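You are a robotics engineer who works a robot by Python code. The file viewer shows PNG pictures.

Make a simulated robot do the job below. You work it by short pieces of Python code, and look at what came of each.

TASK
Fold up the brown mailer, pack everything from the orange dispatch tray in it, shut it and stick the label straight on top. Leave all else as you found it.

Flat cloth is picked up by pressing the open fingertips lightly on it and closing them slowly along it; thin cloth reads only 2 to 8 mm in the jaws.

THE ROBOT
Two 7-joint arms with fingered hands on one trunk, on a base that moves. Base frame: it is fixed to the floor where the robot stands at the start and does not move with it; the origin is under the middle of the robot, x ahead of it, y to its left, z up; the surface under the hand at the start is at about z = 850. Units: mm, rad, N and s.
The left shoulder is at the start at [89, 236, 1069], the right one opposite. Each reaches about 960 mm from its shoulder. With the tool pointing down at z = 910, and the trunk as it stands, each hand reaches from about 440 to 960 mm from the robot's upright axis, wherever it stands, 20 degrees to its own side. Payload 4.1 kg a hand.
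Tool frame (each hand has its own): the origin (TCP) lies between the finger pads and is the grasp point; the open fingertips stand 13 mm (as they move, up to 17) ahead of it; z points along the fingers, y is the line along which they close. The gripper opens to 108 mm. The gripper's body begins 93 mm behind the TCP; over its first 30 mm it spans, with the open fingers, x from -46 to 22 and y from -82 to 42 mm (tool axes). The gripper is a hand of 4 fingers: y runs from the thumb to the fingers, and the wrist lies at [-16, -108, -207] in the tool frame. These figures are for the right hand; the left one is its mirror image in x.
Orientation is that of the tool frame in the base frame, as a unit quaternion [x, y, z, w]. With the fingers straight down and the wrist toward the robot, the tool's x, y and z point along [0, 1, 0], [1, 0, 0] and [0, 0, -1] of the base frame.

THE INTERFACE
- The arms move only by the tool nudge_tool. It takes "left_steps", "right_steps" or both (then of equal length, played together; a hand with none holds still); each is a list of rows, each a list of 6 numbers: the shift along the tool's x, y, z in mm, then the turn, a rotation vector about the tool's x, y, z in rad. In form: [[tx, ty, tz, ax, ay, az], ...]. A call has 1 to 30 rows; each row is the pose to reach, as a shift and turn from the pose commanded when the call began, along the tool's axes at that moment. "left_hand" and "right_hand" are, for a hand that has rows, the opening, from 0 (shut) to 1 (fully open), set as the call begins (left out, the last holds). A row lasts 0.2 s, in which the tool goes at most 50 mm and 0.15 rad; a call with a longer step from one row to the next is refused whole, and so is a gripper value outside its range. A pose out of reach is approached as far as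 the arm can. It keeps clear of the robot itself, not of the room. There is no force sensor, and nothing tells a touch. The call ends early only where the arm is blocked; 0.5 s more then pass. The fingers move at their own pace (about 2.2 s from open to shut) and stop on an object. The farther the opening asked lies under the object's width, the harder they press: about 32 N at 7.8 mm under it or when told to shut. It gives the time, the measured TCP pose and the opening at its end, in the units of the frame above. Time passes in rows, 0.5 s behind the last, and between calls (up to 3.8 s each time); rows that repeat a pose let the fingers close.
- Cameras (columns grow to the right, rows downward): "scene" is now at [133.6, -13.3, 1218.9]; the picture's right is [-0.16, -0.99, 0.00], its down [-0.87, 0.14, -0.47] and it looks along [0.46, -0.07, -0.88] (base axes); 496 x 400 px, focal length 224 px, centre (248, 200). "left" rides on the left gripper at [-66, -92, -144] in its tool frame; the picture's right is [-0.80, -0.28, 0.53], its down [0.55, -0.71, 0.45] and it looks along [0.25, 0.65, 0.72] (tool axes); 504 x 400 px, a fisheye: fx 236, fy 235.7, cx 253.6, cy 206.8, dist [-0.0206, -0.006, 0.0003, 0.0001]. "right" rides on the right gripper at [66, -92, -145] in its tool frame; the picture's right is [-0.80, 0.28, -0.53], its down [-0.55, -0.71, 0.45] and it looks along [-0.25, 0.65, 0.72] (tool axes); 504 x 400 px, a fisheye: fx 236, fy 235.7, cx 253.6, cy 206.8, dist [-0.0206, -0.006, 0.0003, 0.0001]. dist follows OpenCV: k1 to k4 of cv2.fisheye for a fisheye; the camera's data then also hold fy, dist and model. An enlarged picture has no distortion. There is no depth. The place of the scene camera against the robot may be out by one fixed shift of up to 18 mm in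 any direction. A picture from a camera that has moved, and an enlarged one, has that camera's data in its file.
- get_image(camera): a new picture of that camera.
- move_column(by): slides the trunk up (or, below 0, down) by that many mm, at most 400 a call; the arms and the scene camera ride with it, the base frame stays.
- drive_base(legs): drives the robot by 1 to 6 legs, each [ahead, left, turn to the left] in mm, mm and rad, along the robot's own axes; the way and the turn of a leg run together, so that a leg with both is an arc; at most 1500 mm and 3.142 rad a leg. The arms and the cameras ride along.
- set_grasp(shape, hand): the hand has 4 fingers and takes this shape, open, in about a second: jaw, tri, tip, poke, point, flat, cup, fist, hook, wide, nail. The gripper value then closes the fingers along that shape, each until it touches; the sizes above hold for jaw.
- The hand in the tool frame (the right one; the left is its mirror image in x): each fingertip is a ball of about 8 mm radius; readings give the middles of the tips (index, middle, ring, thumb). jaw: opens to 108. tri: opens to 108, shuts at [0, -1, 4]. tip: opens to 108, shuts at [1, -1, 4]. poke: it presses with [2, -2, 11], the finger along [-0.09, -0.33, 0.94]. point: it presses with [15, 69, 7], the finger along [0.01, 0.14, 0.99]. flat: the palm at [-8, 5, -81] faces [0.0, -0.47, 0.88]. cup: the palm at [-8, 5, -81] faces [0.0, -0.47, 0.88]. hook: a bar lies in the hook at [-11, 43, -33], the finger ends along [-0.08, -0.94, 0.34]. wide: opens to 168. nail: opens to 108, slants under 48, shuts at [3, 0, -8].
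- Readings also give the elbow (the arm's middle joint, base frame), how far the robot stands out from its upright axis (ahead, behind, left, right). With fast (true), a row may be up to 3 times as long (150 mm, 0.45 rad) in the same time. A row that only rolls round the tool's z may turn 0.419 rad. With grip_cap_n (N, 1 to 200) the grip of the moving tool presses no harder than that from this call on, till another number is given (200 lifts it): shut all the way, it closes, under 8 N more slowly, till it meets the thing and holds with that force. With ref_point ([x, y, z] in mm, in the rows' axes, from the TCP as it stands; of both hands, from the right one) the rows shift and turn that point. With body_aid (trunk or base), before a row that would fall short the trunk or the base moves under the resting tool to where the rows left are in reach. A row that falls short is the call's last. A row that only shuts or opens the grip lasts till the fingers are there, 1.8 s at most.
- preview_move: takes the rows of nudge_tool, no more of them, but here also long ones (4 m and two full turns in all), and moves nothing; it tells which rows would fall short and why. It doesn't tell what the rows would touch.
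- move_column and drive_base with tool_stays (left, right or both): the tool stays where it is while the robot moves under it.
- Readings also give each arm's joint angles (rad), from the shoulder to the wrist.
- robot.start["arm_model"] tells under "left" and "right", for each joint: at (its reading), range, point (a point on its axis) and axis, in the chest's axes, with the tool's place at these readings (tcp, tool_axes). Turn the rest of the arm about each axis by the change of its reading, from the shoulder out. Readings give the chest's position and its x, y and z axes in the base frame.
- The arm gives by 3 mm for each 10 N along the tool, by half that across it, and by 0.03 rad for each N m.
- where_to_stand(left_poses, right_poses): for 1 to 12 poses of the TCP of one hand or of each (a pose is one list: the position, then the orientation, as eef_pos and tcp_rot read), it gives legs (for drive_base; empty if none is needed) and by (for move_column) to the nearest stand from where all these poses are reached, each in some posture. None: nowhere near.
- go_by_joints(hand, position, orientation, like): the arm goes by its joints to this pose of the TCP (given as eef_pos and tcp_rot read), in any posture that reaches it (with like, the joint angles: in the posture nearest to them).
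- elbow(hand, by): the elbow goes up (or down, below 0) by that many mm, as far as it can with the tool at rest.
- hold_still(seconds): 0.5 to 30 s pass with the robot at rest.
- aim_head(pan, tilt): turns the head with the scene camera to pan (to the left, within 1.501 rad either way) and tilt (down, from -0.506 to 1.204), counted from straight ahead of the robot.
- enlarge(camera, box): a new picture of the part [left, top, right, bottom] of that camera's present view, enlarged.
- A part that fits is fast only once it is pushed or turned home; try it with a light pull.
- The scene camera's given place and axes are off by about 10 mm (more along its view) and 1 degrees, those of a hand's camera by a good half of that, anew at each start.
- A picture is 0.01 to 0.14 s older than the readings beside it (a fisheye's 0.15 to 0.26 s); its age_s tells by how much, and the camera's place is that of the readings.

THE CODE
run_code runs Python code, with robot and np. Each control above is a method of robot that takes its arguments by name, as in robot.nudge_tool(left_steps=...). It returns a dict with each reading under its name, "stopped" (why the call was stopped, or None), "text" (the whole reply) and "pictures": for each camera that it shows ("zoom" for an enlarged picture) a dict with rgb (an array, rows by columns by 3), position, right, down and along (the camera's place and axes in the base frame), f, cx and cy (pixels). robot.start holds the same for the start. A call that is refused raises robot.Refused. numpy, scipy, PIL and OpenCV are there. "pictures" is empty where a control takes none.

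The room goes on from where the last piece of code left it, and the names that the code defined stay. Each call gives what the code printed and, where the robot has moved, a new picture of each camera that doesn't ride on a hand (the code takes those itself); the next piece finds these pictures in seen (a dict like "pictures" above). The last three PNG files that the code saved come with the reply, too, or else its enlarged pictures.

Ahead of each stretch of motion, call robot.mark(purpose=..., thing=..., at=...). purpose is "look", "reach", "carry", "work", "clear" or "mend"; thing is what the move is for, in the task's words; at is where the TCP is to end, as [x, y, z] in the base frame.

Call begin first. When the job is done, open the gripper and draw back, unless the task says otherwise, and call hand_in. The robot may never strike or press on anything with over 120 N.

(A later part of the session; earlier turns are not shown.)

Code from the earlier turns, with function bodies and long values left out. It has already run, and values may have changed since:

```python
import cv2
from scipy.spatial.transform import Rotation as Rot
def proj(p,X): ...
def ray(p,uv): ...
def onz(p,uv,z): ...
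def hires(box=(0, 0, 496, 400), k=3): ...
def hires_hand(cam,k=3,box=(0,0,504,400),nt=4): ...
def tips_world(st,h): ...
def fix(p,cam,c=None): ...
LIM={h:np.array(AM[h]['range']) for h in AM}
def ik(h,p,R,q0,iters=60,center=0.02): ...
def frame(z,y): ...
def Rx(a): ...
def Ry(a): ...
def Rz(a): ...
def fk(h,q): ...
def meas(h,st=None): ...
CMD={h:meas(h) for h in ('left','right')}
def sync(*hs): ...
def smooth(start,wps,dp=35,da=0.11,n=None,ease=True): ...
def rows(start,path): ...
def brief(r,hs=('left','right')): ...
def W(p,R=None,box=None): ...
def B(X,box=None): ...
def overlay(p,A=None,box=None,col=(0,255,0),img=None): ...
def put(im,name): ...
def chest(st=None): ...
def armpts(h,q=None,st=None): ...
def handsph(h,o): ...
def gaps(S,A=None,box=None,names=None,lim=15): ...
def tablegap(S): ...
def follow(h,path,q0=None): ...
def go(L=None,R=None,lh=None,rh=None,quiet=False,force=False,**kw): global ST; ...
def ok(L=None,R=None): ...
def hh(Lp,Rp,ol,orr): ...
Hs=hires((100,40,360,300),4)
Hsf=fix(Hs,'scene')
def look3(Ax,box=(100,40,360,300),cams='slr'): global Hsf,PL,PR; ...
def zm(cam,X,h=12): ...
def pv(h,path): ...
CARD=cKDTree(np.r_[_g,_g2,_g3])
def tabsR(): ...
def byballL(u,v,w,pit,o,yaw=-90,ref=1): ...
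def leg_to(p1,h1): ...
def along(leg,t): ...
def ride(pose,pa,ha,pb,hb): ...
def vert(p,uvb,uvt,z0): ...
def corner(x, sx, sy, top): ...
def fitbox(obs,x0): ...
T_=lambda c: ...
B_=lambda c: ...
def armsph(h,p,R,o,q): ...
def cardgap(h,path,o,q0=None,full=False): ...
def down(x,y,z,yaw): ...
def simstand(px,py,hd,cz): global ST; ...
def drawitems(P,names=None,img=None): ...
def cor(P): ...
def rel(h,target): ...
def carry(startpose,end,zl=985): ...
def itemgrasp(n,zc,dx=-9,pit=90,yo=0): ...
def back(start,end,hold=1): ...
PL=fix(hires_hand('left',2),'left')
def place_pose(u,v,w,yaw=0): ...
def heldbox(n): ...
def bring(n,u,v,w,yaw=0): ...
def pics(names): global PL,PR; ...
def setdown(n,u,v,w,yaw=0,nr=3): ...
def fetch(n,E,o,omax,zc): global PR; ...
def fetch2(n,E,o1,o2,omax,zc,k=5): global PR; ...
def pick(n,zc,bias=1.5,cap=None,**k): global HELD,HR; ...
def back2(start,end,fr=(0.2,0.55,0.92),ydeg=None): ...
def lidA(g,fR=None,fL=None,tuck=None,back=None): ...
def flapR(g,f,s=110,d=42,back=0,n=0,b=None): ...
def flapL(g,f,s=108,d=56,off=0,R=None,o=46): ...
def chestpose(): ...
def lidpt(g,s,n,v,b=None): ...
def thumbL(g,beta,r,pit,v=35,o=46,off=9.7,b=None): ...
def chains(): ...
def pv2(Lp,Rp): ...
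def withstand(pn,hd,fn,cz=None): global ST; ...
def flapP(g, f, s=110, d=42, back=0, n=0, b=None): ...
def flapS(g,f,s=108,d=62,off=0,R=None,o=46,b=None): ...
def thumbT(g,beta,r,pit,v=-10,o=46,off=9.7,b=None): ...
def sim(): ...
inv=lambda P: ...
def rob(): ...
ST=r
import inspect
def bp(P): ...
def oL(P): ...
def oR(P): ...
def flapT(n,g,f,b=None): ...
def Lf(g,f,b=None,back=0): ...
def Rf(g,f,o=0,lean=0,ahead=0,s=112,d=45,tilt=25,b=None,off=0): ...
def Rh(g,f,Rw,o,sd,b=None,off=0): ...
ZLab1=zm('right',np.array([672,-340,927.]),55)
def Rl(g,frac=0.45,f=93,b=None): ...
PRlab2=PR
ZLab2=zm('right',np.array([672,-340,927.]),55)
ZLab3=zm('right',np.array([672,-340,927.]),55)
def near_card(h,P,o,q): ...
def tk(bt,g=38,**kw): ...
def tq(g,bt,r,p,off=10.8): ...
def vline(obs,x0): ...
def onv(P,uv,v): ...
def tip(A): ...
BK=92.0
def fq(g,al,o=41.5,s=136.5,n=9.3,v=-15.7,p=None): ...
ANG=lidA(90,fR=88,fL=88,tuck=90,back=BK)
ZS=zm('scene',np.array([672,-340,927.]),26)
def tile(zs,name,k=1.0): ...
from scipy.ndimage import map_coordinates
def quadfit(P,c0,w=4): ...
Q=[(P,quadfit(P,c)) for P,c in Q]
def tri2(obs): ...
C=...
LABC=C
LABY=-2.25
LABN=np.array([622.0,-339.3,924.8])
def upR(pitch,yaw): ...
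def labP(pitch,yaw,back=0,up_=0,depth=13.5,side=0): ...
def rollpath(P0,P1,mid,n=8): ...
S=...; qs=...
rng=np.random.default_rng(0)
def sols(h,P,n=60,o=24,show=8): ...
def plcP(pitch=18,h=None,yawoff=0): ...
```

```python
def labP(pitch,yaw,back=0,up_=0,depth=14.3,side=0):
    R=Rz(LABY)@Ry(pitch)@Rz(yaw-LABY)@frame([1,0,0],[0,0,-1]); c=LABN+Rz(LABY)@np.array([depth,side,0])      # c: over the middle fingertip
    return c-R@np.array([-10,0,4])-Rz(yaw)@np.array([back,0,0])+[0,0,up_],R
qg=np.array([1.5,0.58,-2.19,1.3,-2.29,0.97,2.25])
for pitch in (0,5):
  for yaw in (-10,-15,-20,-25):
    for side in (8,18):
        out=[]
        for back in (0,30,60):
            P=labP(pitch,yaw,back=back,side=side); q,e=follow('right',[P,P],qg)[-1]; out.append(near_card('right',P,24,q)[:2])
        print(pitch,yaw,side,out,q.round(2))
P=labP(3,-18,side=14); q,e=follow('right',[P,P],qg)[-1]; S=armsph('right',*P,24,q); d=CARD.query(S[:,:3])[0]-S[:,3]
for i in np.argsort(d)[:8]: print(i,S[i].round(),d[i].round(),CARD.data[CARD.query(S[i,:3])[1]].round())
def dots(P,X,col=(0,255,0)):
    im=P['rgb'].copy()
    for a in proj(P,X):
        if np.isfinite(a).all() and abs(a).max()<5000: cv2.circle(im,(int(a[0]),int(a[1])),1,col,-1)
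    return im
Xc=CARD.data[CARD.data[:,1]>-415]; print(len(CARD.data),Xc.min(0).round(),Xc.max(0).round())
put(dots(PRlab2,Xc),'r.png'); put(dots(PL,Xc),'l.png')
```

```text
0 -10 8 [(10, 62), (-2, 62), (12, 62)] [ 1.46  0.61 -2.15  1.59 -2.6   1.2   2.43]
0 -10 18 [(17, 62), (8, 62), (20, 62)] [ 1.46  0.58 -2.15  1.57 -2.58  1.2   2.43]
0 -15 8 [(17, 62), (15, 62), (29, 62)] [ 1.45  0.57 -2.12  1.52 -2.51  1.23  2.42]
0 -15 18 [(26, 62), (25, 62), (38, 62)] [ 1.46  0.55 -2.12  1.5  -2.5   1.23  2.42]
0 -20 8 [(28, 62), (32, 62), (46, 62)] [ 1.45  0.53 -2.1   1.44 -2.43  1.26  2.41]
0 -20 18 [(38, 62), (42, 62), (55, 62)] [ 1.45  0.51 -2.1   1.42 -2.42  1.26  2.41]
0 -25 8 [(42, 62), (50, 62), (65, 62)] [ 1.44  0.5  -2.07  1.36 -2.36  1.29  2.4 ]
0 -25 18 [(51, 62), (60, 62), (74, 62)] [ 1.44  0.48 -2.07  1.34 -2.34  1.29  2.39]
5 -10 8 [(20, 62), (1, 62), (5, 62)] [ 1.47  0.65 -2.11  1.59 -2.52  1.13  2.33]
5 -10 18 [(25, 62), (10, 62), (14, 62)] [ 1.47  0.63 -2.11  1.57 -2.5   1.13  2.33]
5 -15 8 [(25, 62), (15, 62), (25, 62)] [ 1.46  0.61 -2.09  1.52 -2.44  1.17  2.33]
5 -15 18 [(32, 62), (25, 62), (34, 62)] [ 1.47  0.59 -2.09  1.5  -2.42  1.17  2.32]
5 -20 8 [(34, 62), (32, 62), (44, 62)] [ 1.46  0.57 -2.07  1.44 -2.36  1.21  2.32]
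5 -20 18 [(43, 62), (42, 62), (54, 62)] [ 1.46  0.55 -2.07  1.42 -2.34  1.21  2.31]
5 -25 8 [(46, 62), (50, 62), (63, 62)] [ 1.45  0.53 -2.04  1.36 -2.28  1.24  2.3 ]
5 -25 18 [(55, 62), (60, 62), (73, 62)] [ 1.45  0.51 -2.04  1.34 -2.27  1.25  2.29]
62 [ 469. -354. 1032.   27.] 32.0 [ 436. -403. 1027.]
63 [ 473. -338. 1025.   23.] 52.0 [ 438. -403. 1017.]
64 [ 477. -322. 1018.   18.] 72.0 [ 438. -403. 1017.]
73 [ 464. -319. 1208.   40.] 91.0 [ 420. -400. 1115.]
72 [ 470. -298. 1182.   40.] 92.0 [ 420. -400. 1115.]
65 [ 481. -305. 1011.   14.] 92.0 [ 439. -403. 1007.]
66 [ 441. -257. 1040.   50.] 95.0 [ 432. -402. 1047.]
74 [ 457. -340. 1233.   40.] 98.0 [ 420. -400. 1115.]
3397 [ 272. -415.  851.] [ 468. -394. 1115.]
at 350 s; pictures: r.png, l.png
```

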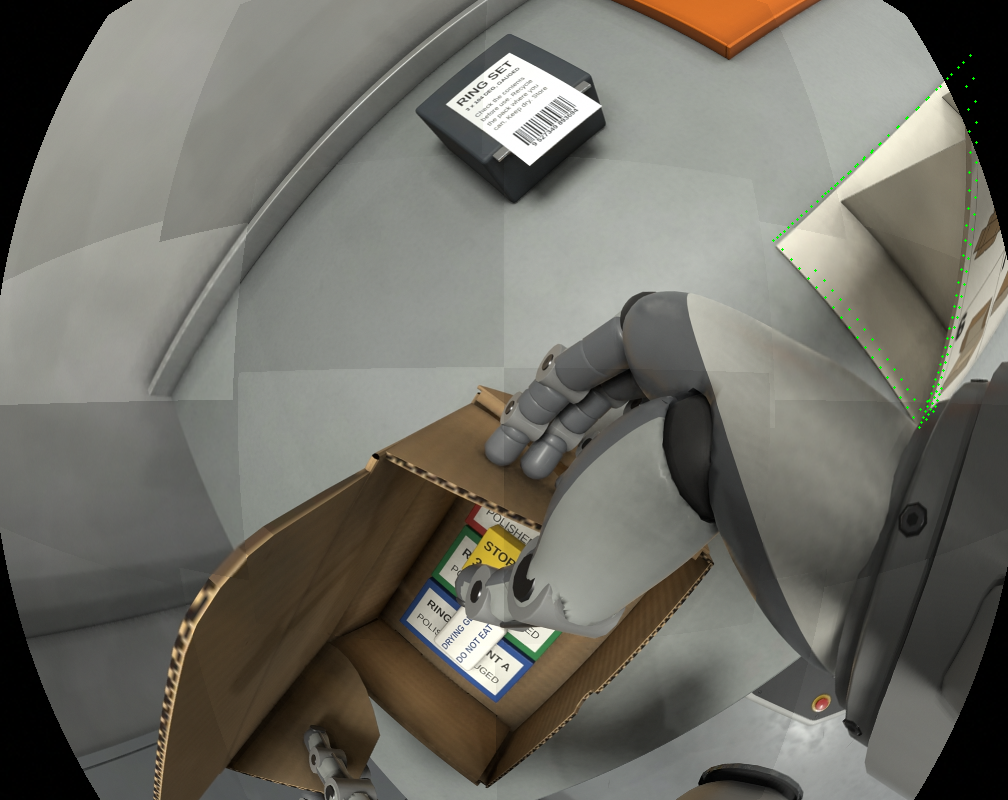

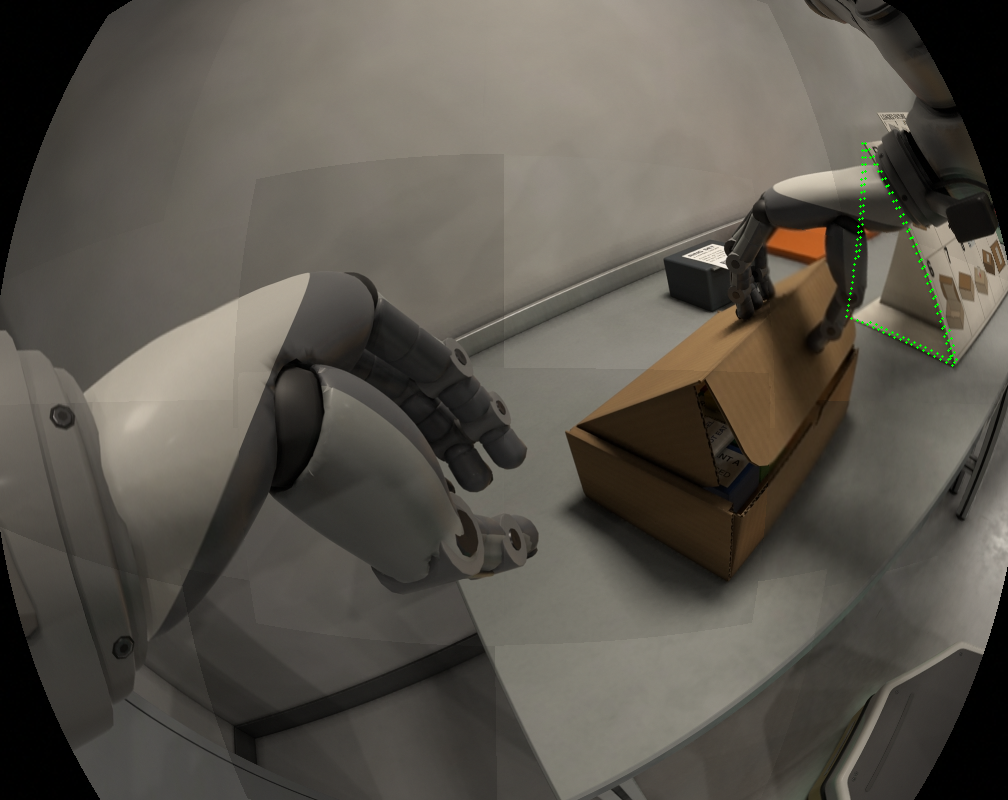

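```python
sync('right')
PY,PP,PS=-15,3,13
G=labP(PP,PY,side=PS); Pre=labP(PP,PY,back=42,up_=3,side=PS); Hi=labP(PP+10,PY-12,back=100,up_=95,side=PS+25)
p0,R0=CMD['right']; Up=(p0+[0,0,55],R0)
qa=follow('right',[Up,Up])[-1][0]; qb=follow('right',[Hi,Hi],qg)[-1][0]; print(qa.round(2),qb.round(2))
wps=[Up]
for t in (0.25,0.5,0.75):
    p,R,_,_=armpts('right',qa+(qb-qa)*t); print(t,p.round(),B(p).round()); wps.append((Up[0]+(Hi[0]-Up[0])*t+[0,0,35*np.sin(np.pi*t)+10],R))
wps+=[Hi,Pre]
RP=smooth(CMD['right'],wps,dp=40,da=0.14); print(len(RP))
qs=follow('right',RP); print(ok(None,RP)); print(cardgap('right',RP,30))
for P,(q,e) in list(zip(RP,qs))[::2]:
    S=armsph('right',*P,30,q); print(P[0].round(),q.round(2),round(e),'box',round(min(v[0] for v in gaps(S,ANG,lim=9999).values())),'tab',round(tablegap(S)[0]),'elb',armpts('right',q)[2][3].round())
hh([CMD['left']],RP,22,30)
```

```text
[ 1.7   0.44 -1.81  1.85 -2.25  1.3  -1.03] [ 1.63  0.57 -1.97  1.47 -1.99  1.34  2.15]
0.25 [ 403.  -85. 1002.] [-14. -22. 149.]
0.5 [ 473. -121. 1013.] [ 46. -73. 160.]
0.75 [ 523. -189. 1023.] [  81. -150.  170.]
32
right hand would fall short: row 24, 25, 26, 27, 28, 29, 30 (row 24: joint 7 at its end (1 is at the shoulder); short by 2.0 mm and 1.798 rad; another posture of the arm reaches the last pose; with body_aid the robot looks for a p
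[224. 248. 251. 245. 231. 216. 203. 191. 180. 170. 163. 157. 153. 150. 146. 140. 136. 133. 131. 130. 131. 133. 137. 140. 144. 145. 141. 133. 100.  68.  38.
  22.]
[342. -81. 963.] [ 1.68  0.38 -1.89  1.81 -2.29  1.25 -0.96] 0 box 15 tab 98 elb [ 359. -328. 1393.]
[ 350.  -88. 1018.] [ 1.75  0.47 -1.83  1.88 -2.2   1.29 -0.89] 0 box 69 tab 153 elb [ 362. -352. 1430.]
[ 364. -101. 1028.] [ 1.74  0.52 -1.82  1.9  -2.19  1.33 -0.65] 0 box 78 tab 162 elb [ 367. -372. 1432.]
[ 380. -115. 1034.] [ 1.72  0.57 -1.81  1.92 -2.18  1.36 -0.41] 0 box 80 tab 164 elb [ 372. -391. 1430.]
[ 396. -130. 1041.] [ 1.7   0.61 -1.81  1.94 -2.19  1.38 -0.16] 0 box 82 tab 166 elb [ 375. -409. 1428.]
[ 411. -144. 1047.] [ 1.69  0.64 -1.8   1.95 -2.19  1.41  0.09] 0 box 83 tab 168 elb [ 377. -421. 1425.]
[ 426. -158. 1053.] [ 1.67  0.66 -1.8   1.95 -2.18  1.44  0.34] 0 box 83 tab 169 elb [ 378. -429. 1421.]
[ 441. -172. 1055.] [ 1.65  0.67 -1.78  1.92 -2.16  1.47  0.58] 0 box 82 tab 168 elb [ 380. -434. 1414.]
[ 456. -186. 1054.] [ 1.63  0.67 -1.78  1.89 -2.15  1.48  0.82] 0 box 80 tab 165 elb [ 381. -438. 1406.]
[ 471. -199. 1053.] [ 1.61  0.67 -1.78  1.85 -2.15  1.49  1.07] 0 box 79 tab 160 elb [ 382. -437. 1400.]
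[ 486. -213. 1051.] [ 1.6   0.66 -1.79  1.79 -2.14  1.49  1.31] 0 box 77 tab 155 elb [ 382. -436. 1394.]
[ 500. -226. 1048.] [ 1.59  0.65 -1.78  1.72 -2.11  1.5   1.53] 0 box 73 tab 150 elb [ 383. -432. 1387.]
[ 510. -234. 1044.] [ 1.57  0.62 -1.78  1.64 -2.1   1.5   1.76] 0 box 65 tab 143 elb [ 382. -425. 1380.]
[ 521. -245. 1037.] [ 1.56  0.6  -1.78  1.56 -2.09  1.5   1.98] 0 box 58 tab 135 elb [ 382. -420. 1371.]
[ 552. -277. 1006.] [ 1.5   0.63 -1.81  1.48 -2.16  1.41  2.1 ] 0 box 50 tab 105 elb [ 384. -437. 1352.]
[ 582. -315.  944.] [ 1.48  0.61 -2.04  1.48 -2.38  1.19  2.27] 0 box 60 tab 40 elb [ 384. -437. 1336.]
hand-hand [188. 198. 201. 204. 209. 216. 226. 238. 253. 267. 282. 294. 296. 296. 296. 295. 295. 293. 292. 290. 289. 289. 287. 284. 281. 279. 278. 281. 303. 328. 343.
 354.]
at 350 s; pictures: scene
```

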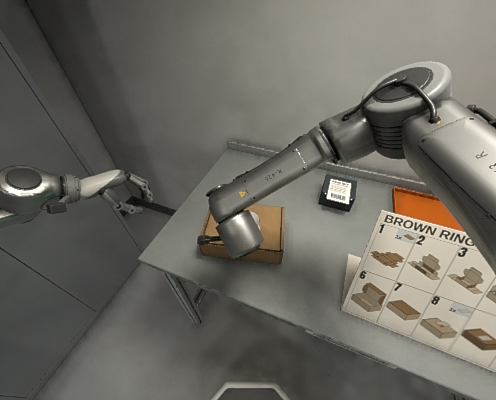

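```python
robot.mark(purpose='clear',thing='lid of the mailer',at=RP[4][0].round().tolist())
go(None,RP[:5],rh=24/168)
ANG=lidA(90,fR=88,fL=88,tuck=90,back=BK)
look3(ANG,(170,170,330,298),'s')
Z1=zm('left',W((-30,100,70)),70); PR=fix(hires_hand('right',2),'right')
put(np.clip(Z1['rgb']*1.5,0,255).astype(np.uint8),'z1.png'); put(overlay(PR,ANG),'r.png')
```

```text
t 351.5 chest z 1338.7
left tcp [ 289.5  186.  1067.3] dev [ 1.9  1.6 -0.7] rot dev [-0.001 -0.003  0.   ] open 21.9 q [ 0.48  1.39 -0.83  1.77 -0.84  0.42  2.41] elb [-179.  355. 1279.]
right tcp [ 364.2 -100.6 1027.5] dev [-0.2  0.5 -0.3] rot dev [-0.002 -0.005 -0.005] open 23.0 q [ 1.66  0.55 -1.72  1.92 -2.24  1.43 -0.7 ] elb [ 375. -390. 1405.]
at 351 s; pictures: scene, s.png, z1.png, r.png
```

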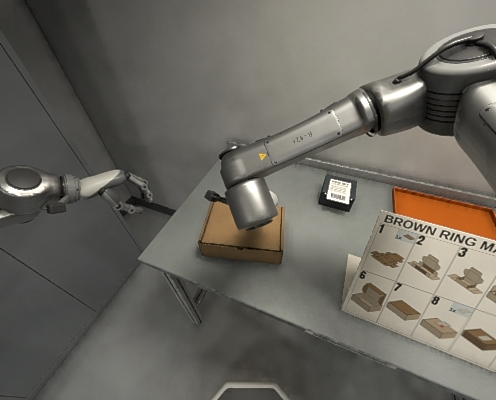

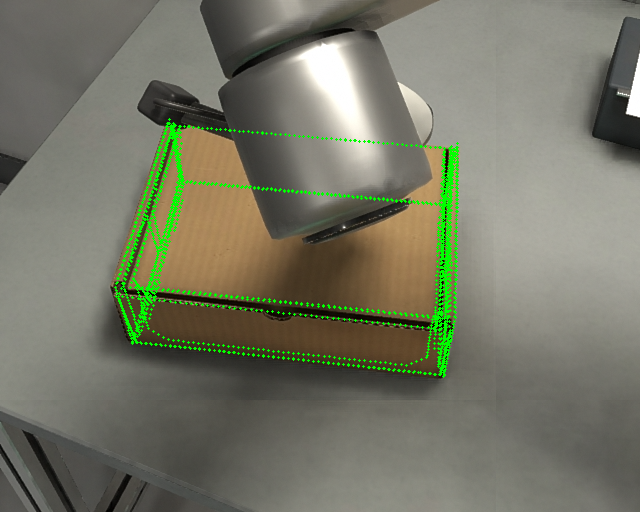

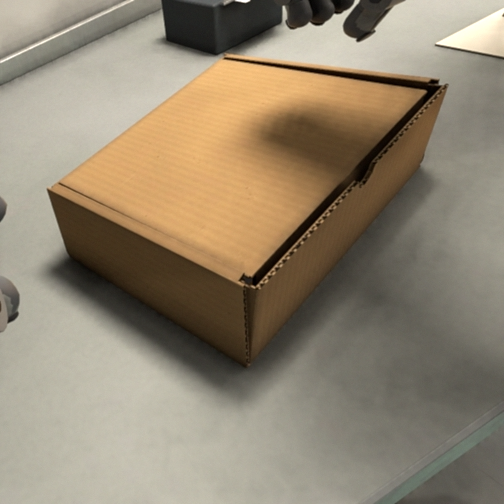

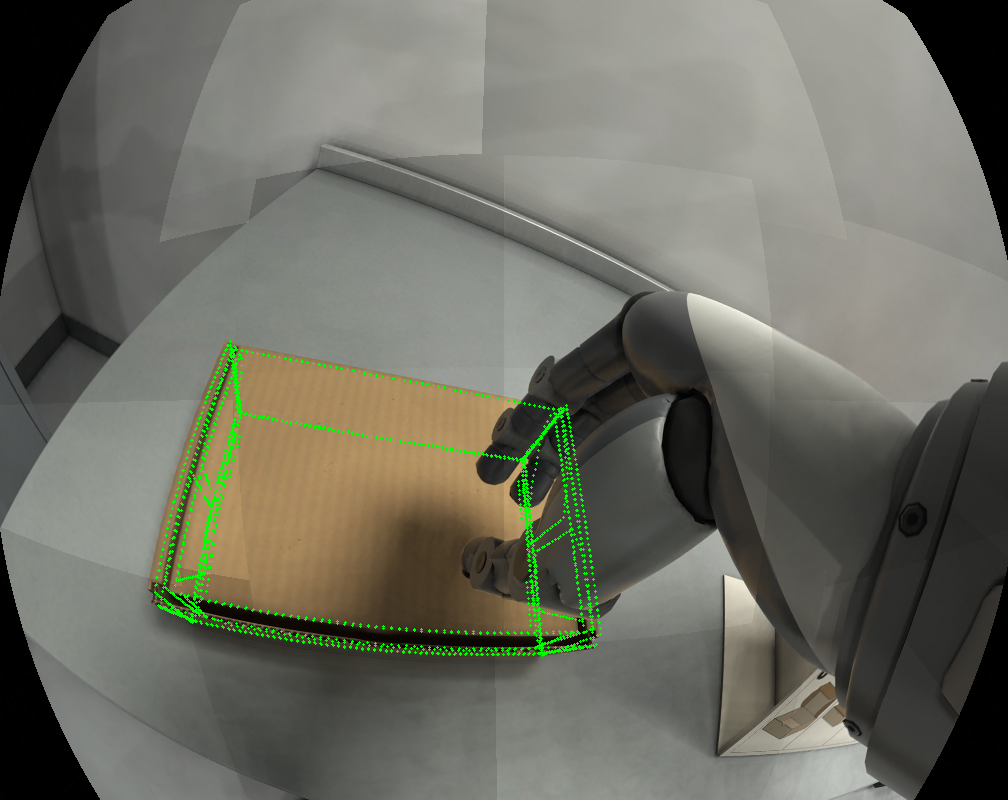

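```python
ZLid1=Z1; PRlid=PR; Hlid=Hsf
print([P[0].round().tolist() for P in RP[26:]])
robot.mark(purpose='reach',thing='label',at=G[0].round().tolist())
go(None,RP[5:29])
q=np.array(ST['right_joint angles']); print(near_card('right',meas('right'),24,q), cardgap('right',RP[29:]+[G],24))
print('off',(meas('right')[0]-CMD['right'][0]).round(1),Rot.from_matrix(meas('right')[1]@CMD['right'][1].T).as_rotvec(degrees=True).round(1),ST['right_fingertips'])
PR=fix(hires_hand('right',2),'right'); ZL=zm('right',np.array([660,-340,925.]),50)
def poly3(P,C,col=(0,255,0),k=1.0):
    X=np.concatenate([np.linspace(C[i],C[(i+1)%len(C)],25) for i in range(len(C))]); q=dict(P); q['rgb']=np.clip(P['rgb']*k,0,255).astype(np.uint8); return dots(q,X,col)
put(poly3(PR,LABC),'r.png'); put(poly3(ZL,LABC),'z1.png')
Hs=fix(hires((230,100,430,300),4),'scene'); put(poly3(Hs,LABC),'s.png')
```

```text
[[521.0, -245.0, 1037.0], [532.0, -254.0, 1029.0], [552.0, -277.0, 1006.0], [568.0, -296.0, 975.0], [582.0, -315.0, 944.0], [590.0, -325.0, 928.0]]
right hand would fall short: row 23, 24 (row 23: joint 7 at its end (1 is at the shoulder); short by 4.0 mm and 1.449 rad; another posture of the arm reaches the last pose; with body_aid the robot looks for a place from which the rows are in reach)
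right fingertips at the last pose, as now bent (base frame): [[548.0, -286.0, 987.0], [556.0, -270.0, 986.0], [560.0, -253.0, 985.0], [559.0, -278.0, 1025.0]]
Traceback (most recent call last):
  File "code266", line 4, in <module>
    go(None,RP[5:29])
    ~~^^^^^^^^^^^^^^^
  File "code35", line 18, in go
    if 'every row is in reach' not in t or 'short' in t: print(t); raise RuntimeError('would fall short')
                                                                   ^^^^^^^^^^^^^^^^^^^^^^^^^^^^^^^^^^^^^^
RuntimeError: would fall short
at 351 s; pictures: scene
```

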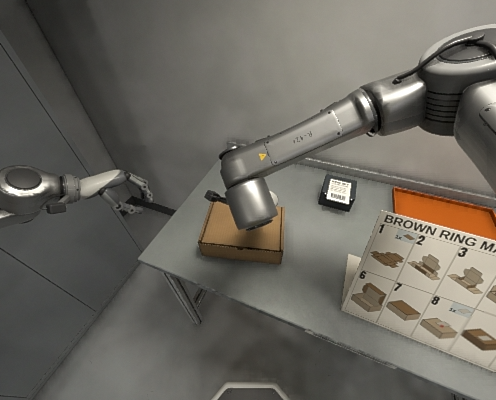

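```python
rw=np.array(rows(CMD['right'],RP[5:29])); print(np.linalg.norm(rw[:,3:],axis=1).round(2)); print(rw[-4:,3:].round(2))
rw2=rw.copy()
for i in range(1,len(rw2)):
    if rw2[i,3:]@rw2[i-1,3:]<0:
        a_=np.linalg.norm(rw2[i,3:]); rw2[i,3:]*=-(2*np.pi-a_)/a_
print(robot.preview_move(right_steps=rw2.tolist())['text'][:400])
print(robot.preview_move(right_steps=rw2[:21].tolist())['text'][:400])
```

```text
[0.14 0.28 0.41 0.55 0.69 0.83 0.97 1.1  1.24 1.38 1.52 1.65 1.79 1.93 2.07 2.2  2.34 2.48 2.61 2.75 2.88 3.02 3.13 3.11]
[[-0.58  1.71  2.25]
 [-0.63  1.82  2.33]
 [ 0.67 -1.92 -2.39]
 [ 0.63 -1.93 -2.35]]
every row is in reach
right fingertips at the last pose, as now bent (base frame): [[548.0, -286.0, 987.0], [556.0, -270.0, 986.0], [560.0, -253.0, 985.0], [559.0, -278.0, 1025.0]]
every row is in reach
right fingertips at the last pose, as now bent (base frame): [[511.0, -252.0, 1024.0], [515.0, -235.0, 1020.0], [514.0, -218.0, 1016.0], [524.0, -236.0, 1059.0]]
at 351 s; pictures: scene
```

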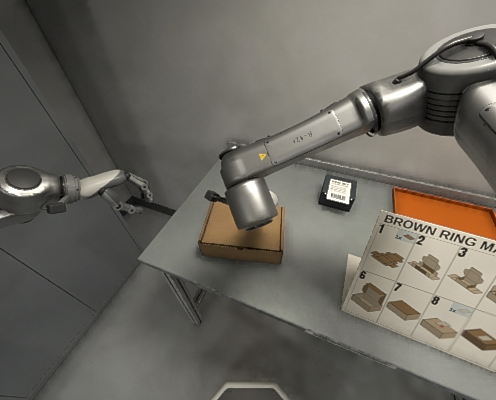

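```python
_rows0=rows
def rows(c,path):
    rw=np.array(_rows0(c,path))
    for i in range(1,len(rw)):
        a_=np.linalg.norm(rw[i,3:])
        if a_>2 and rw[i,3:]@rw[i-1,3:]<0: rw[i,3:]*=-(2*np.pi-a_)/a_
    return rw.tolist()
robot.mark(purpose='reach',thing='label',at=G[0].round().tolist())
go(None,RP[5:29])
q=np.array(ST['right_joint angles']); print(near_card('right',meas('right'),24,q), cardgap('right',RP[29:]+[G],24))
print('off',(meas('right')[0]-CMD['right'][0]).round(1),Rot.from_matrix(meas('right')[1]@CMD['right'][1].T).as_rotvec(degrees=True).round(1),ST['right_fingertips'])
PR=fix(hires_hand('right',2),'right'); ZL=zm('right',np.array([660,-340,925.]),50)
def poly3(P,C,col=(0,255,0),k=1.0):
    X=np.concatenate([np.linspace(C[i],C[(i+1)%len(C)],25) for i in range(len(C))]); q=dict(P); q['rgb']=np.clip(P['rgb']*k,0,255).astype(np.uint8); return dots(q,X,col)
put(poly3(PR,LABC),'r.png'); put(poly3(ZL,LABC),'z1.png')
Hs=fix(hires((230,100,430,300),4),'scene'); put(poly3(Hs,LABC),'s.png')
```

```text
t 356.8 chest z 1336.8
left tcp [ 288.8  184.3 1066.9] dev [ 1.2 -0.1 -1.1] rot dev [-0.001 -0.003  0.   ] open 21.9 q [ 0.48  1.39 -0.83  1.77 -0.84  0.42  2.41] elb [-178.  355. 1278.]
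right tcp [ 551.6 -278.3 1004.7] dev [-0.6 -1.7 -1. ] rot dev [-0.005 -0.003 -0.005] open 22.9 q [ 1.24  0.68 -1.4   1.54 -2.42  1.66  1.92] elb [ 376. -486. 1276.]
(84, 76, [407.0, -417.0, 1253.0, 55.0], 88) [68. 38. 22. 25.]
off [-0.6 -1.7 -1. ] [-0.3 -0.1 -0.3] [[8.2, 20.5, 4.8], [-9.5, 19.3, 4.0], [-27.1, 20.4, 0.0], [-0.9, -19.8, 3.8]]
at 357 s; pictures: scene, r.png, z1.png, s.png
```

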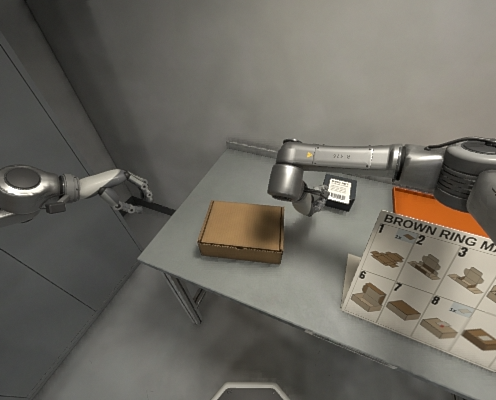

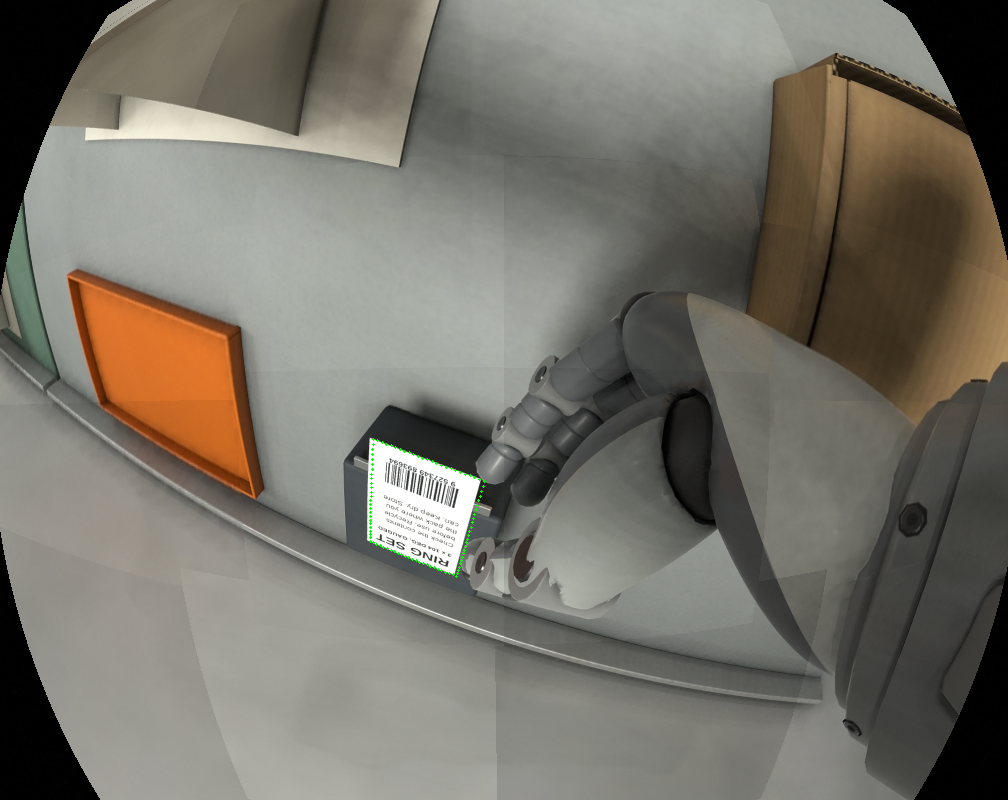

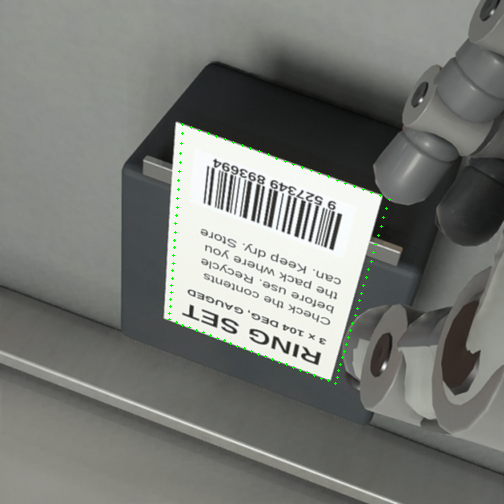

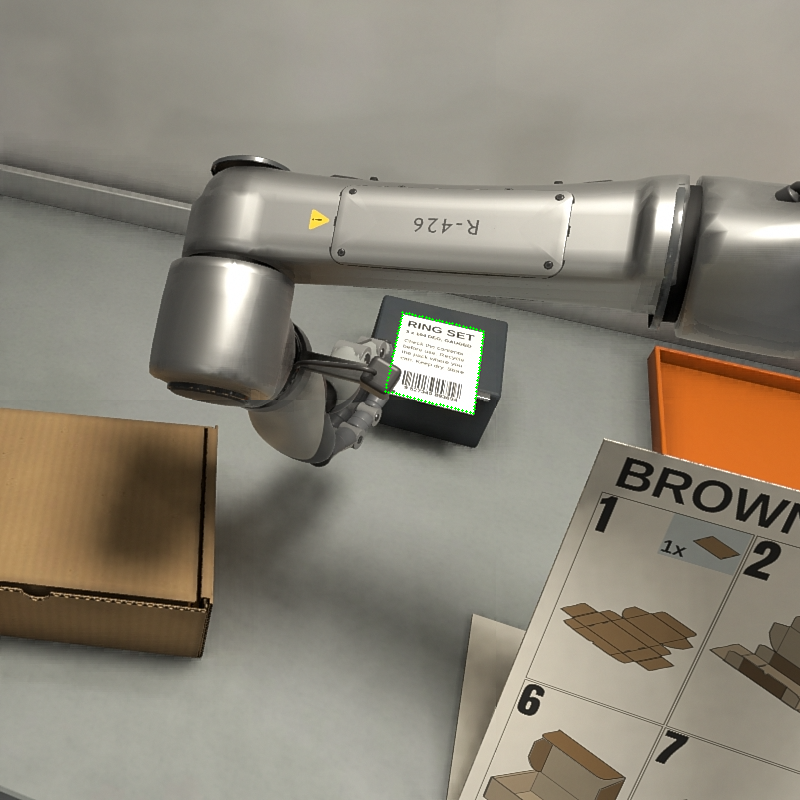

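```python
c=quadfit(ZL,[(333,381),(164,318),(176,123),(381,196)])
Q.append((ZL,c))
print([onz(ZL,uv,925).round(1) for uv in c])
C=[tri2([(P,c_[i]) for P,c_ in Q]) for i in range(4)]
for X,r in C: print(X.round(1),r)
def armgap(path,q0=None):
    out=[]
    for P,(q,e) in zip(path,follow('right',path,q0)):
        S=armsph('right',*P,24,q)[66:]; out.append((round((CARD.query(S[:,:3])[0]-S[:,3]).min()),round(armpts('right',q)[2][3][2])))
    return out
print(armgap(RP[29:]+[G]))
def swivel(q,P,dz):
    """posture at pose P with the elbow dz higher"""
    c_,A_=chest(); z0=armpts('right',q)[2][3][2]; q=q.copy()
    for _ in range(200):
        pc,Rc,pts,axs=fk('right',q); J=np.r_[np.cross(axs,pc-pts).T/300,axs.T]; n=np.linalg.svd(J)[2][-1]
        z=armpts('right',q)[2][3][2]; s=np.sign(armpts('right',q+n*0.01)[2][3][2]-z)*np.sign(dz)
        q=ik('right',A_.T@(P[0]-c_),A_.T@P[1],q+n*s*0.02,iters=10,center=0)[0]
        if abs(armpts('right',q)[2][3][2]-z0)>abs(dz): break
    return q
qG=follow('right',RP[29:]+[G])[-1][0]
for dz in (-20,-40,-60): print(dz,armgap([G],swivel(qG,G,dz)))
```

```text
[array([ 738.8, -308.3,  925. ]), array([ 736.3, -385.4,  925. ]), array([ 619.3, -380.4,  925. ]), array([ 622.1, -303.6,  925. ])]
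[ 739.3 -306.5  924.8] [1.8, 1.0, 2.1, 1.4, 1.9]
[ 734.6 -382.6  925.8] [1.9, 0.9, 1.8, 1.4, 2.2]
[ 620.3 -378.3  924.2] [1.6, 0.8, 1.5, 1.3, 2.4]
[ 624.9 -301.8  922.6] [1.4, 0.9, 1.8, 1.0, 2.1]
[(99, 1304), (95, 1325), (83, 1321), (81, 1317)]
-20 [(76, 1312)]
-40 [(73, 1308)]
-60 [(68, 1302)]
at 357 s; pictures: none, as the robot has not moved
```

```python
def fol0(path,q0=None):
    c_,A_=chest(); q=np.array(ST['right_joint angles'] if q0 is None else q0,float); out=[]
    for p,R in path: q=ik('right',A_.T@(p-c_),A_.T@R,q,iters=25,center=0)[0]; out.append(q.copy())
    return out
def ag(P,q):
    S=armsph('right',*P,24,q)[66:]; return round((CARD.query(S[:,:3])[0]-S[:,3]).min()),armpts('right',q)[2][3].round().tolist(),q.round(2).tolist()
pth=RP[29:]+[G]; qq=fol0(pth)
for P,q in zip(pth,qq): print(ag(P,q))
for dz in (-20,-40,-60): print(dz,ag(G,swivel(qq[-1],G,dz)))
```

```text
(67, [374.0, -500.0, 1265.0], [1.2, 0.7, -1.47, 1.53, -2.52, 1.53, 1.93])
(56, [376.0, -502.0, 1273.0], [1.24, 0.72, -1.65, 1.52, -2.58, 1.37, 2.04])
(49, [377.0, -496.0, 1279.0], [1.27, 0.71, -1.77, 1.5, -2.61, 1.29, 2.11])
(48, [376.0, -500.0, 1274.0], [1.25, 0.71, -1.74, 1.38, -2.6, 1.19, 2.02])
-20 (34, [369.0, -518.0, 1253.0], [1.17, 0.73, -1.6, 1.39, -2.67, 1.23, 1.94])
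-40 (22, [361.0, -531.0, 1234.0], [1.09, 0.74, -1.47, 1.4, -2.73, 1.27, 1.86])
-60 (10, [352.0, -542.0, 1213.0], [1.02, 0.75, -1.35, 1.41, -2.79, 1.3, 1.78])
at 357 s; pictures: none, as the robot has not moved
```

```python
qq=fol0(RP[5:29],[1.66,0.55,-1.72,1.92,-2.24,1.43,-0.7]); print(ag(RP[28],qq[-1]), ag(meas('right'),np.array(ST['right_joint angles'])))
```

```text
(89, [379.0, -479.0, 1281.0], [1.26, 0.67, -1.44, 1.52, -2.4, 1.62, 1.93]) (84, [377.0, -485.0, 1275.0], [1.24, 0.68, -1.4, 1.54, -2.42, 1.66, 1.92])
at 357 s; pictures: none, as the robot has not moved
```

```python
LABN=np.array([621.5,-340.8,924.5]); LABY=-2.1
offR=meas('right')[0]-CMD['right'][0]
Pre=labP(PP,PY,back=36,up_=1,side=PS); G=labP(PP,PY,side=PS)
Rp=smooth(CMD['right'],[oR(labP(PP+3,PY-4,back=58,up_=28,side=PS+4)),oR(Pre)],dp=32,da=0.12)
for P,q in zip(Rp,fol0(Rp)):
    S=armsph('right',*P,24,q); print(P[0].round(),ag(P,q)[0],near_card('right',P,24,q)[:2],round(tablegap(S)[0]),round(min(v[0] for v in gaps(S,ANG,lim=9999).values())))
go(None,Rp)
q=np.array(ST['right_joint angles']); print(ag(meas('right'),q))
print('off',(meas('right')[0]-CMD['right'][0]).round(1),Rot.from_matrix(meas('right')[1]@CMD['right'][1].T).as_rotvec(degrees=True).round(1)); print(tips_world(ST,'right').round(1))
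def labC(N=None,yaw=None):
    N=LABN if N is None else N; R=Rz(LABY if yaw is None else yaw); return np.array([N+R@np.array(x) for x in ((114,38,0),(114,-38,0),(0,-38,0),(0,38,0))])
ZL=zm('right',np.array([640,-335,925.]),60); ZS2=zm('scene',np.array([640,-330,925.]),24); ZL3=zm('left',np.array([630,-330,925.]),22)
tile([dict(rgb=poly3(z,labC(),k=k_)) for z,k_ in ((ZL,1),(ZS2,1),(ZL3,1.3))],'lab.png')
```

```text
[ 555. -284.  996.] 77 (77, 76) 96 46
[ 564. -299.  976.] 71 (65, 62) 75 48
[ 574. -311.  956.] 64 (47, 62) 53 57
[ 588. -322.  936.] 55 (29, 62) 33 66
[ 596. -326.  927.] 51 (21, 62) 23 71
t 358.2 chest z 1336.5
left tcp [ 288.2  185.9 1066.3] dev [ 0.6  1.5 -1.7] rot dev [-0.001 -0.003  0.   ] open 21.9 q [ 0.48  1.39 -0.83  1.77 -0.84  0.43  2.41] elb [-175.  354. 1280.]
right tcp [ 595.2 -327.3  929.5] dev [-0.5 -1.3  2.7] rot dev [-0.002 -0.004  0.001] open 22.9 q [ 1.12  0.75 -1.53  1.53 -2.73  1.37  1.96] elb [ 364. -531. 1241.]
(24, [364.0, -529.0, 1243.0], [1.12, 0.75, -1.53, 1.53, -2.73, 1.37, 1.96])
off [-0.5 -1.3  2.7] [-0.1 -0.2  0.1]
[[ 596.7 -336.5  908.9]
 [ 600.6 -319.1  909.9]
 [ 601.2 -301.1  908.8]
 [ 600.1 -327.4  949.1]]
504 504
at 358 s; pictures: scene, lab.png
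```

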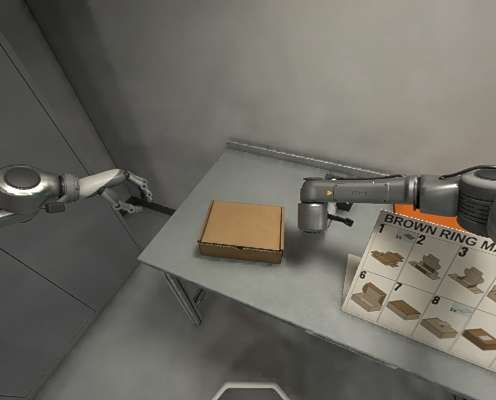

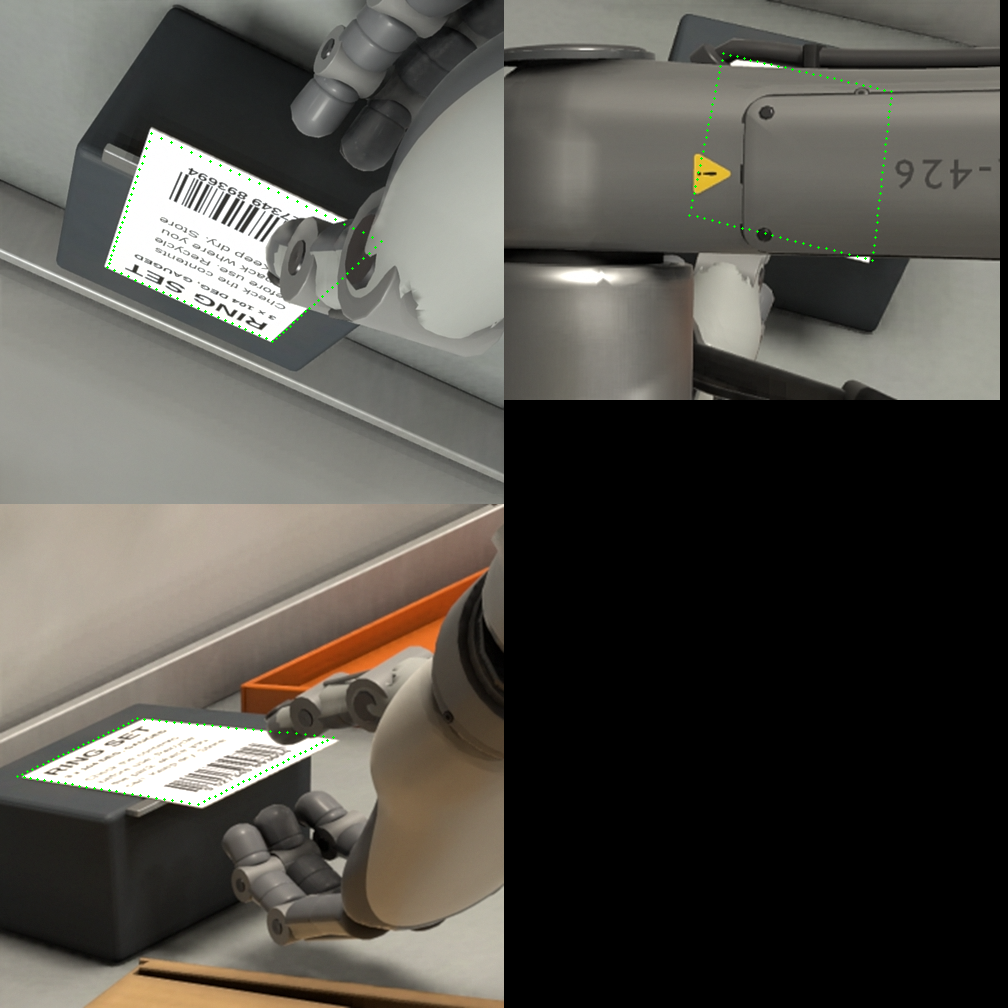

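```python
for nm,o_ in (('NR',[(ZL,(150,128)),(ZL3,(336,237))]),('FL',[(ZL,(272,342)),(ZL3,(22,272))]),('FR',[(ZL,(105,267)),(ZL3,(143,214))])):
    X,r=tri2(o_); print(nm,X.round(1),r)
print(labC().round(1))
tp=tips_world(ST,'right'); print(proj(ZL3,tp).round(),proj(ZL,tp).round())
ims=[]
for z in (ZL,ZL3):
    im=z['rgb'].copy()
    for t in tp:
        u,v=proj(z,t); r=8.3*z['f']/((t-z['position'])@z['along']); cv2.circle(im,(int(round(u)),int(round(v))),int(round(r)),(0,255,0),1)
    ims.append(dict(rgb=im))
tile(ims,'lab.png',1.3)
robot.mark(purpose='reach',thing='label',at=G[0].round().tolist())
r=robot.elbow(hand='right',by=60); ST=r; brief(r); print(r['stopped'],ag(meas('right'),np.array(ST['right_joint angles'])))
print('off',(meas('right')[0]-CMD['right'][0]).round(1))
```

```text
NR [ 620.  -380.1  922.7] [0.4, 0.4]
FL [ 734.6 -307.7  925. ] [0.4, 0.4]
FR [ 731.6 -383.8  925.1] [0.5, 0.5]
[[ 736.8 -307.   924.5]
 [ 734.  -383.   924.5]
 [ 620.1 -378.8  924.5]
 [ 622.9 -302.8  924.5]]
[[309. 311.]
 [271. 324.]
 [238. 343.]
 [287. 226.]] [[323. 111.]
 [371. 145.]
 [427. 169.]
 [305. 253.]]
504 504
left tcp [ 288.2  185.6 1066.2] dev [ 0.6  1.2 -1.8] rot dev [-0.001 -0.003  0.   ] open 21.9 q [ 0.48  1.39 -0.83  1.77 -0.84  0.42  2.41] elb [-176.  355. 1278.]
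right tcp [ 595.2 -327.4  929.1] dev [-0.5 -1.4  2.3] rot dev [-0.002 -0.004  0.001] open 22.9 q [ 1.34  0.68 -1.88  1.49 -2.56  1.25  2.18] elb [ 381. -478. 1299.]
None (63, [383.0, -479.0, 1299.0], [1.34, 0.68, -1.88, 1.49, -2.56, 1.25, 2.18])
off [-0.5 -1.4  2.3]
at 359 s; pictures: scene, lab.png
```

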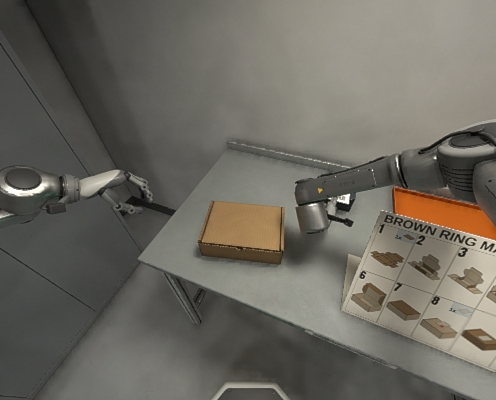

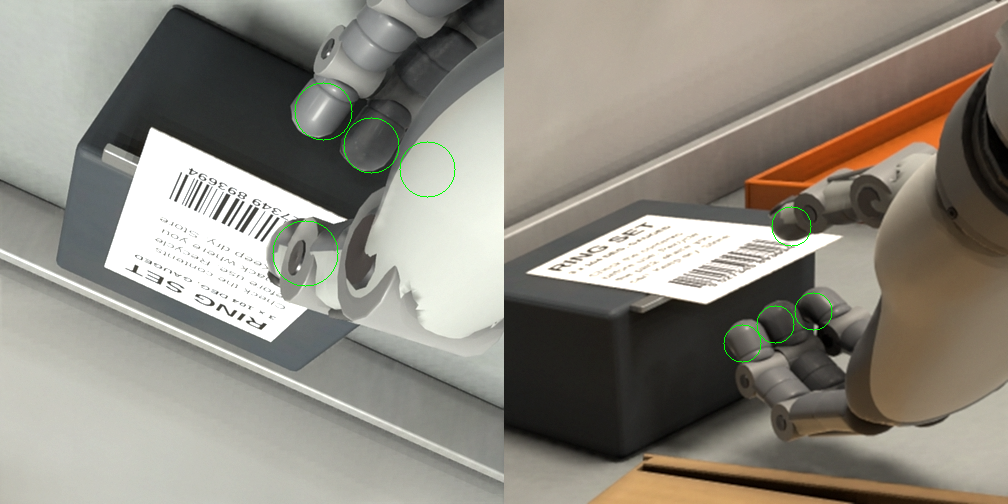

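```python
LABN=np.array([621.3,-341.6,923.3]); G=labP(PP,PY,side=PS+0.5,depth=14.0)
offR=meas('right')[0]-CMD['right'][0]
Gm=labP(PP,PY,side=PS+0.5,depth=14.0,back=20); Gn=labP(PP,PY,side=PS+0.5,depth=14.0,back=6)
go(None,[oR(Gm),oR(Gn),oR(G)])
print('err',(meas('right')[0]-G[0]).round(1),ag(meas('right'),np.array(ST['right_joint angles']))); print(((tips_world(ST,'right')-LABN)@Rz(LABY)).round(1))
ZL=zm('right',np.array([640,-335,925.]),60); ZL3=zm('left',np.array([635,-330,925.]),20)
tile([dict(rgb=poly3(z,labC(),k=k_)) for z,k_ in ((ZL,1),(ZL3,1.3))],'lab.png')
```

```text
t 361.0 chest z 1337.0
left tcp [ 288.1  186.  1066.2] dev [ 0.5  1.6 -1.8] rot dev [-0.001 -0.003  0.   ] open 21.9 q [ 0.48  1.39 -0.83  1.77 -0.84  0.42  2.41] elb [-176.  355. 1278.]
right tcp [ 630.1 -336.   922.8] dev [ 0.3 -0.2  1.4] rot dev [-0.001 -0.002 -0.001] open 22.9 q [ 1.33  0.68 -1.89  1.38 -2.55  1.15  2.13] elb [ 381. -481. 1294.]
err [ 0.8  1.2 -0.8] (62, [380.0, -479.0, 1296.0], [1.33, 0.68, -1.89, 1.38, -2.55, 1.15, 2.13])
[[ 10.4  -3.2 -21.1]
 [ 13.6  14.3 -20.1]
 [ 13.6  32.3 -21.2]
 [ 13.5   6.   19.1]]
504 504
at 361 s; pictures: scene, lab.png
```

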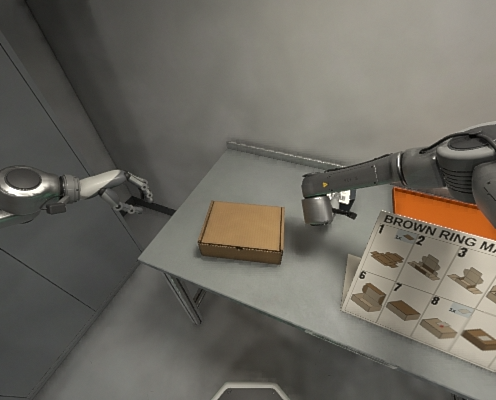

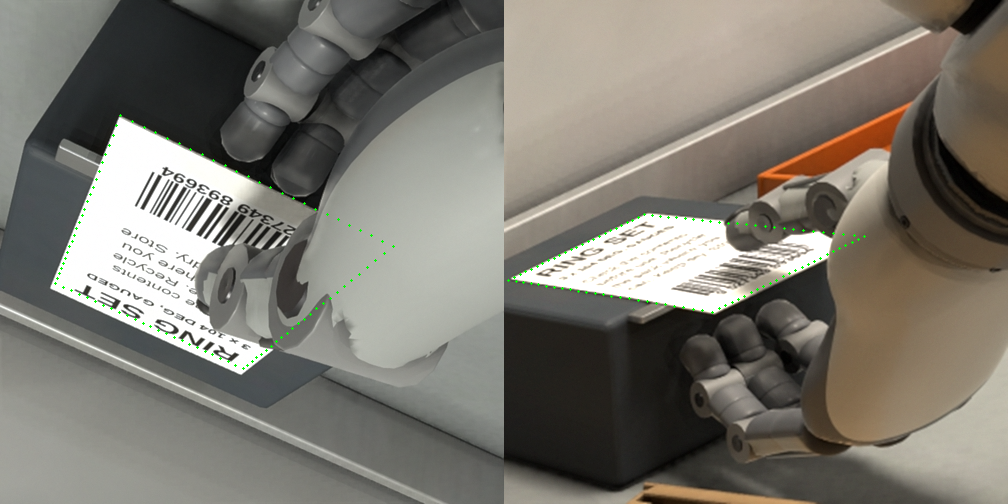

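```python
go(None,[CMD['right']],rh=0.0,grip_cap_n=20)
print(((tips_world(ST,'right')-LABN)@Rz(LABY)).round(1),ST['right_fingertips'])
ZL=zm('right',np.array([640,-335,925.]),60); ZL3=zm('left',np.array([660,-330,925.]),24)
tile([dict(rgb=poly3(z,labC(),k=k_)) for z,k_ in ((ZL,1),(ZL3,1.3))],'lab.png')
```

```text
t 362.5 chest z 1337.0
left tcp [ 288.1  186.  1066.3] dev [ 0.5  1.6 -1.7] rot dev [-0.001 -0.003  0.   ] open 21.9 q [ 0.48  1.39 -0.83  1.77 -0.84  0.42  2.41] elb [-176.  355. 1278.]
right tcp [ 631.1 -338.5  923.2] dev [ 1.3 -2.7  1.8] rot dev [-0.    -0.003  0.   ] open 0.4 q [ 1.33  0.68 -1.89  1.38 -2.55  1.15  2.13] elb [ 381. -481. 1294.]
[[11.6 -4.7 -5.9]
 [13.5 13.  -6.3]
 [15.  29.8 -2.8]
 [12.5  1.9  7. ]] [[7.5, 5.7, 4.0], [-10.2, 6.0, 1.9], [-26.9, 2.4, -0.6], [1.0, -7.2, 2.8]]
504 504
at 363 s; pictures: scene, lab.png
```

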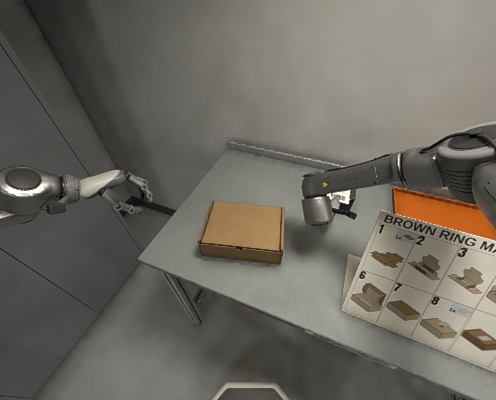

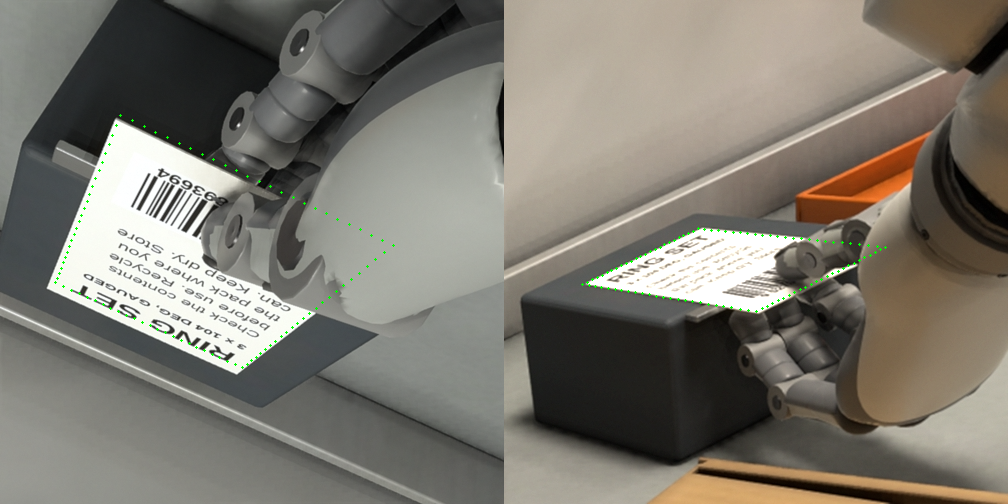

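```python
P0=CMD['right']; far=LABN+Rz(LABY)@np.array([114,0,0.]); axL=Rz(LABY)@np.array([0,1,0.])
def peel(ang,pull=0,up_=0,left=0):
    Rr=Rot.from_rotvec(axL*np.radians(ang)).as_matrix()
    return far+Rr@(P0[0]-far)+Rz(LABY)@np.array([-pull,left,up_]),Rr@P0[1]
Rp=[peel(2,0.5),peel(5,2,1),peel(8,4,5),peel(9,6,12)]
robot.mark(purpose='carry',thing='label',at=plcP()[0].round().tolist())
go(None,Rp)
print(ST['right_fingertips'],ag(meas('right'),np.array(ST['right_joint angles'])))
ZL=zm('right',np.array([640,-335,945.]),70); ZL3=zm('left',np.array([670,-330,930.]),26)
tile([dict(rgb=poly3(z,labC(),k=k_)) for z,k_ in ((ZL,1),(ZL3,1.3))],'lab.png')
```

```text
t 364.0 chest z 1337.1
left tcp [ 287.8  186.2 1066.1] dev [ 0.2  1.8 -1.9] rot dev [-0.001 -0.003  0.   ] open 21.9 q [ 0.48  1.39 -0.83  1.76 -0.84  0.42  2.41] elb [-176.  355. 1278.]
right tcp [ 624.7 -337.5  951.6] dev [-0.1 -1.9  1.7] rot dev [-0.004 -0.003 -0.001] open 0.4 q [ 1.39  0.76 -1.85  1.41 -2.32  1.1   1.92] elb [ 380. -501. 1329.]
[[8.9, 3.8, 3.9], [-9.5, 8.0, 3.7], [-27.4, -2.9, -2.0], [1.3, -5.0, 1.7]] (84, [381.0, -499.0, 1329.0], [1.39, 0.76, -1.85, 1.41, -2.32, 1.1, 1.92])
504 504
at 364 s; pictures: scene, lab.png
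```

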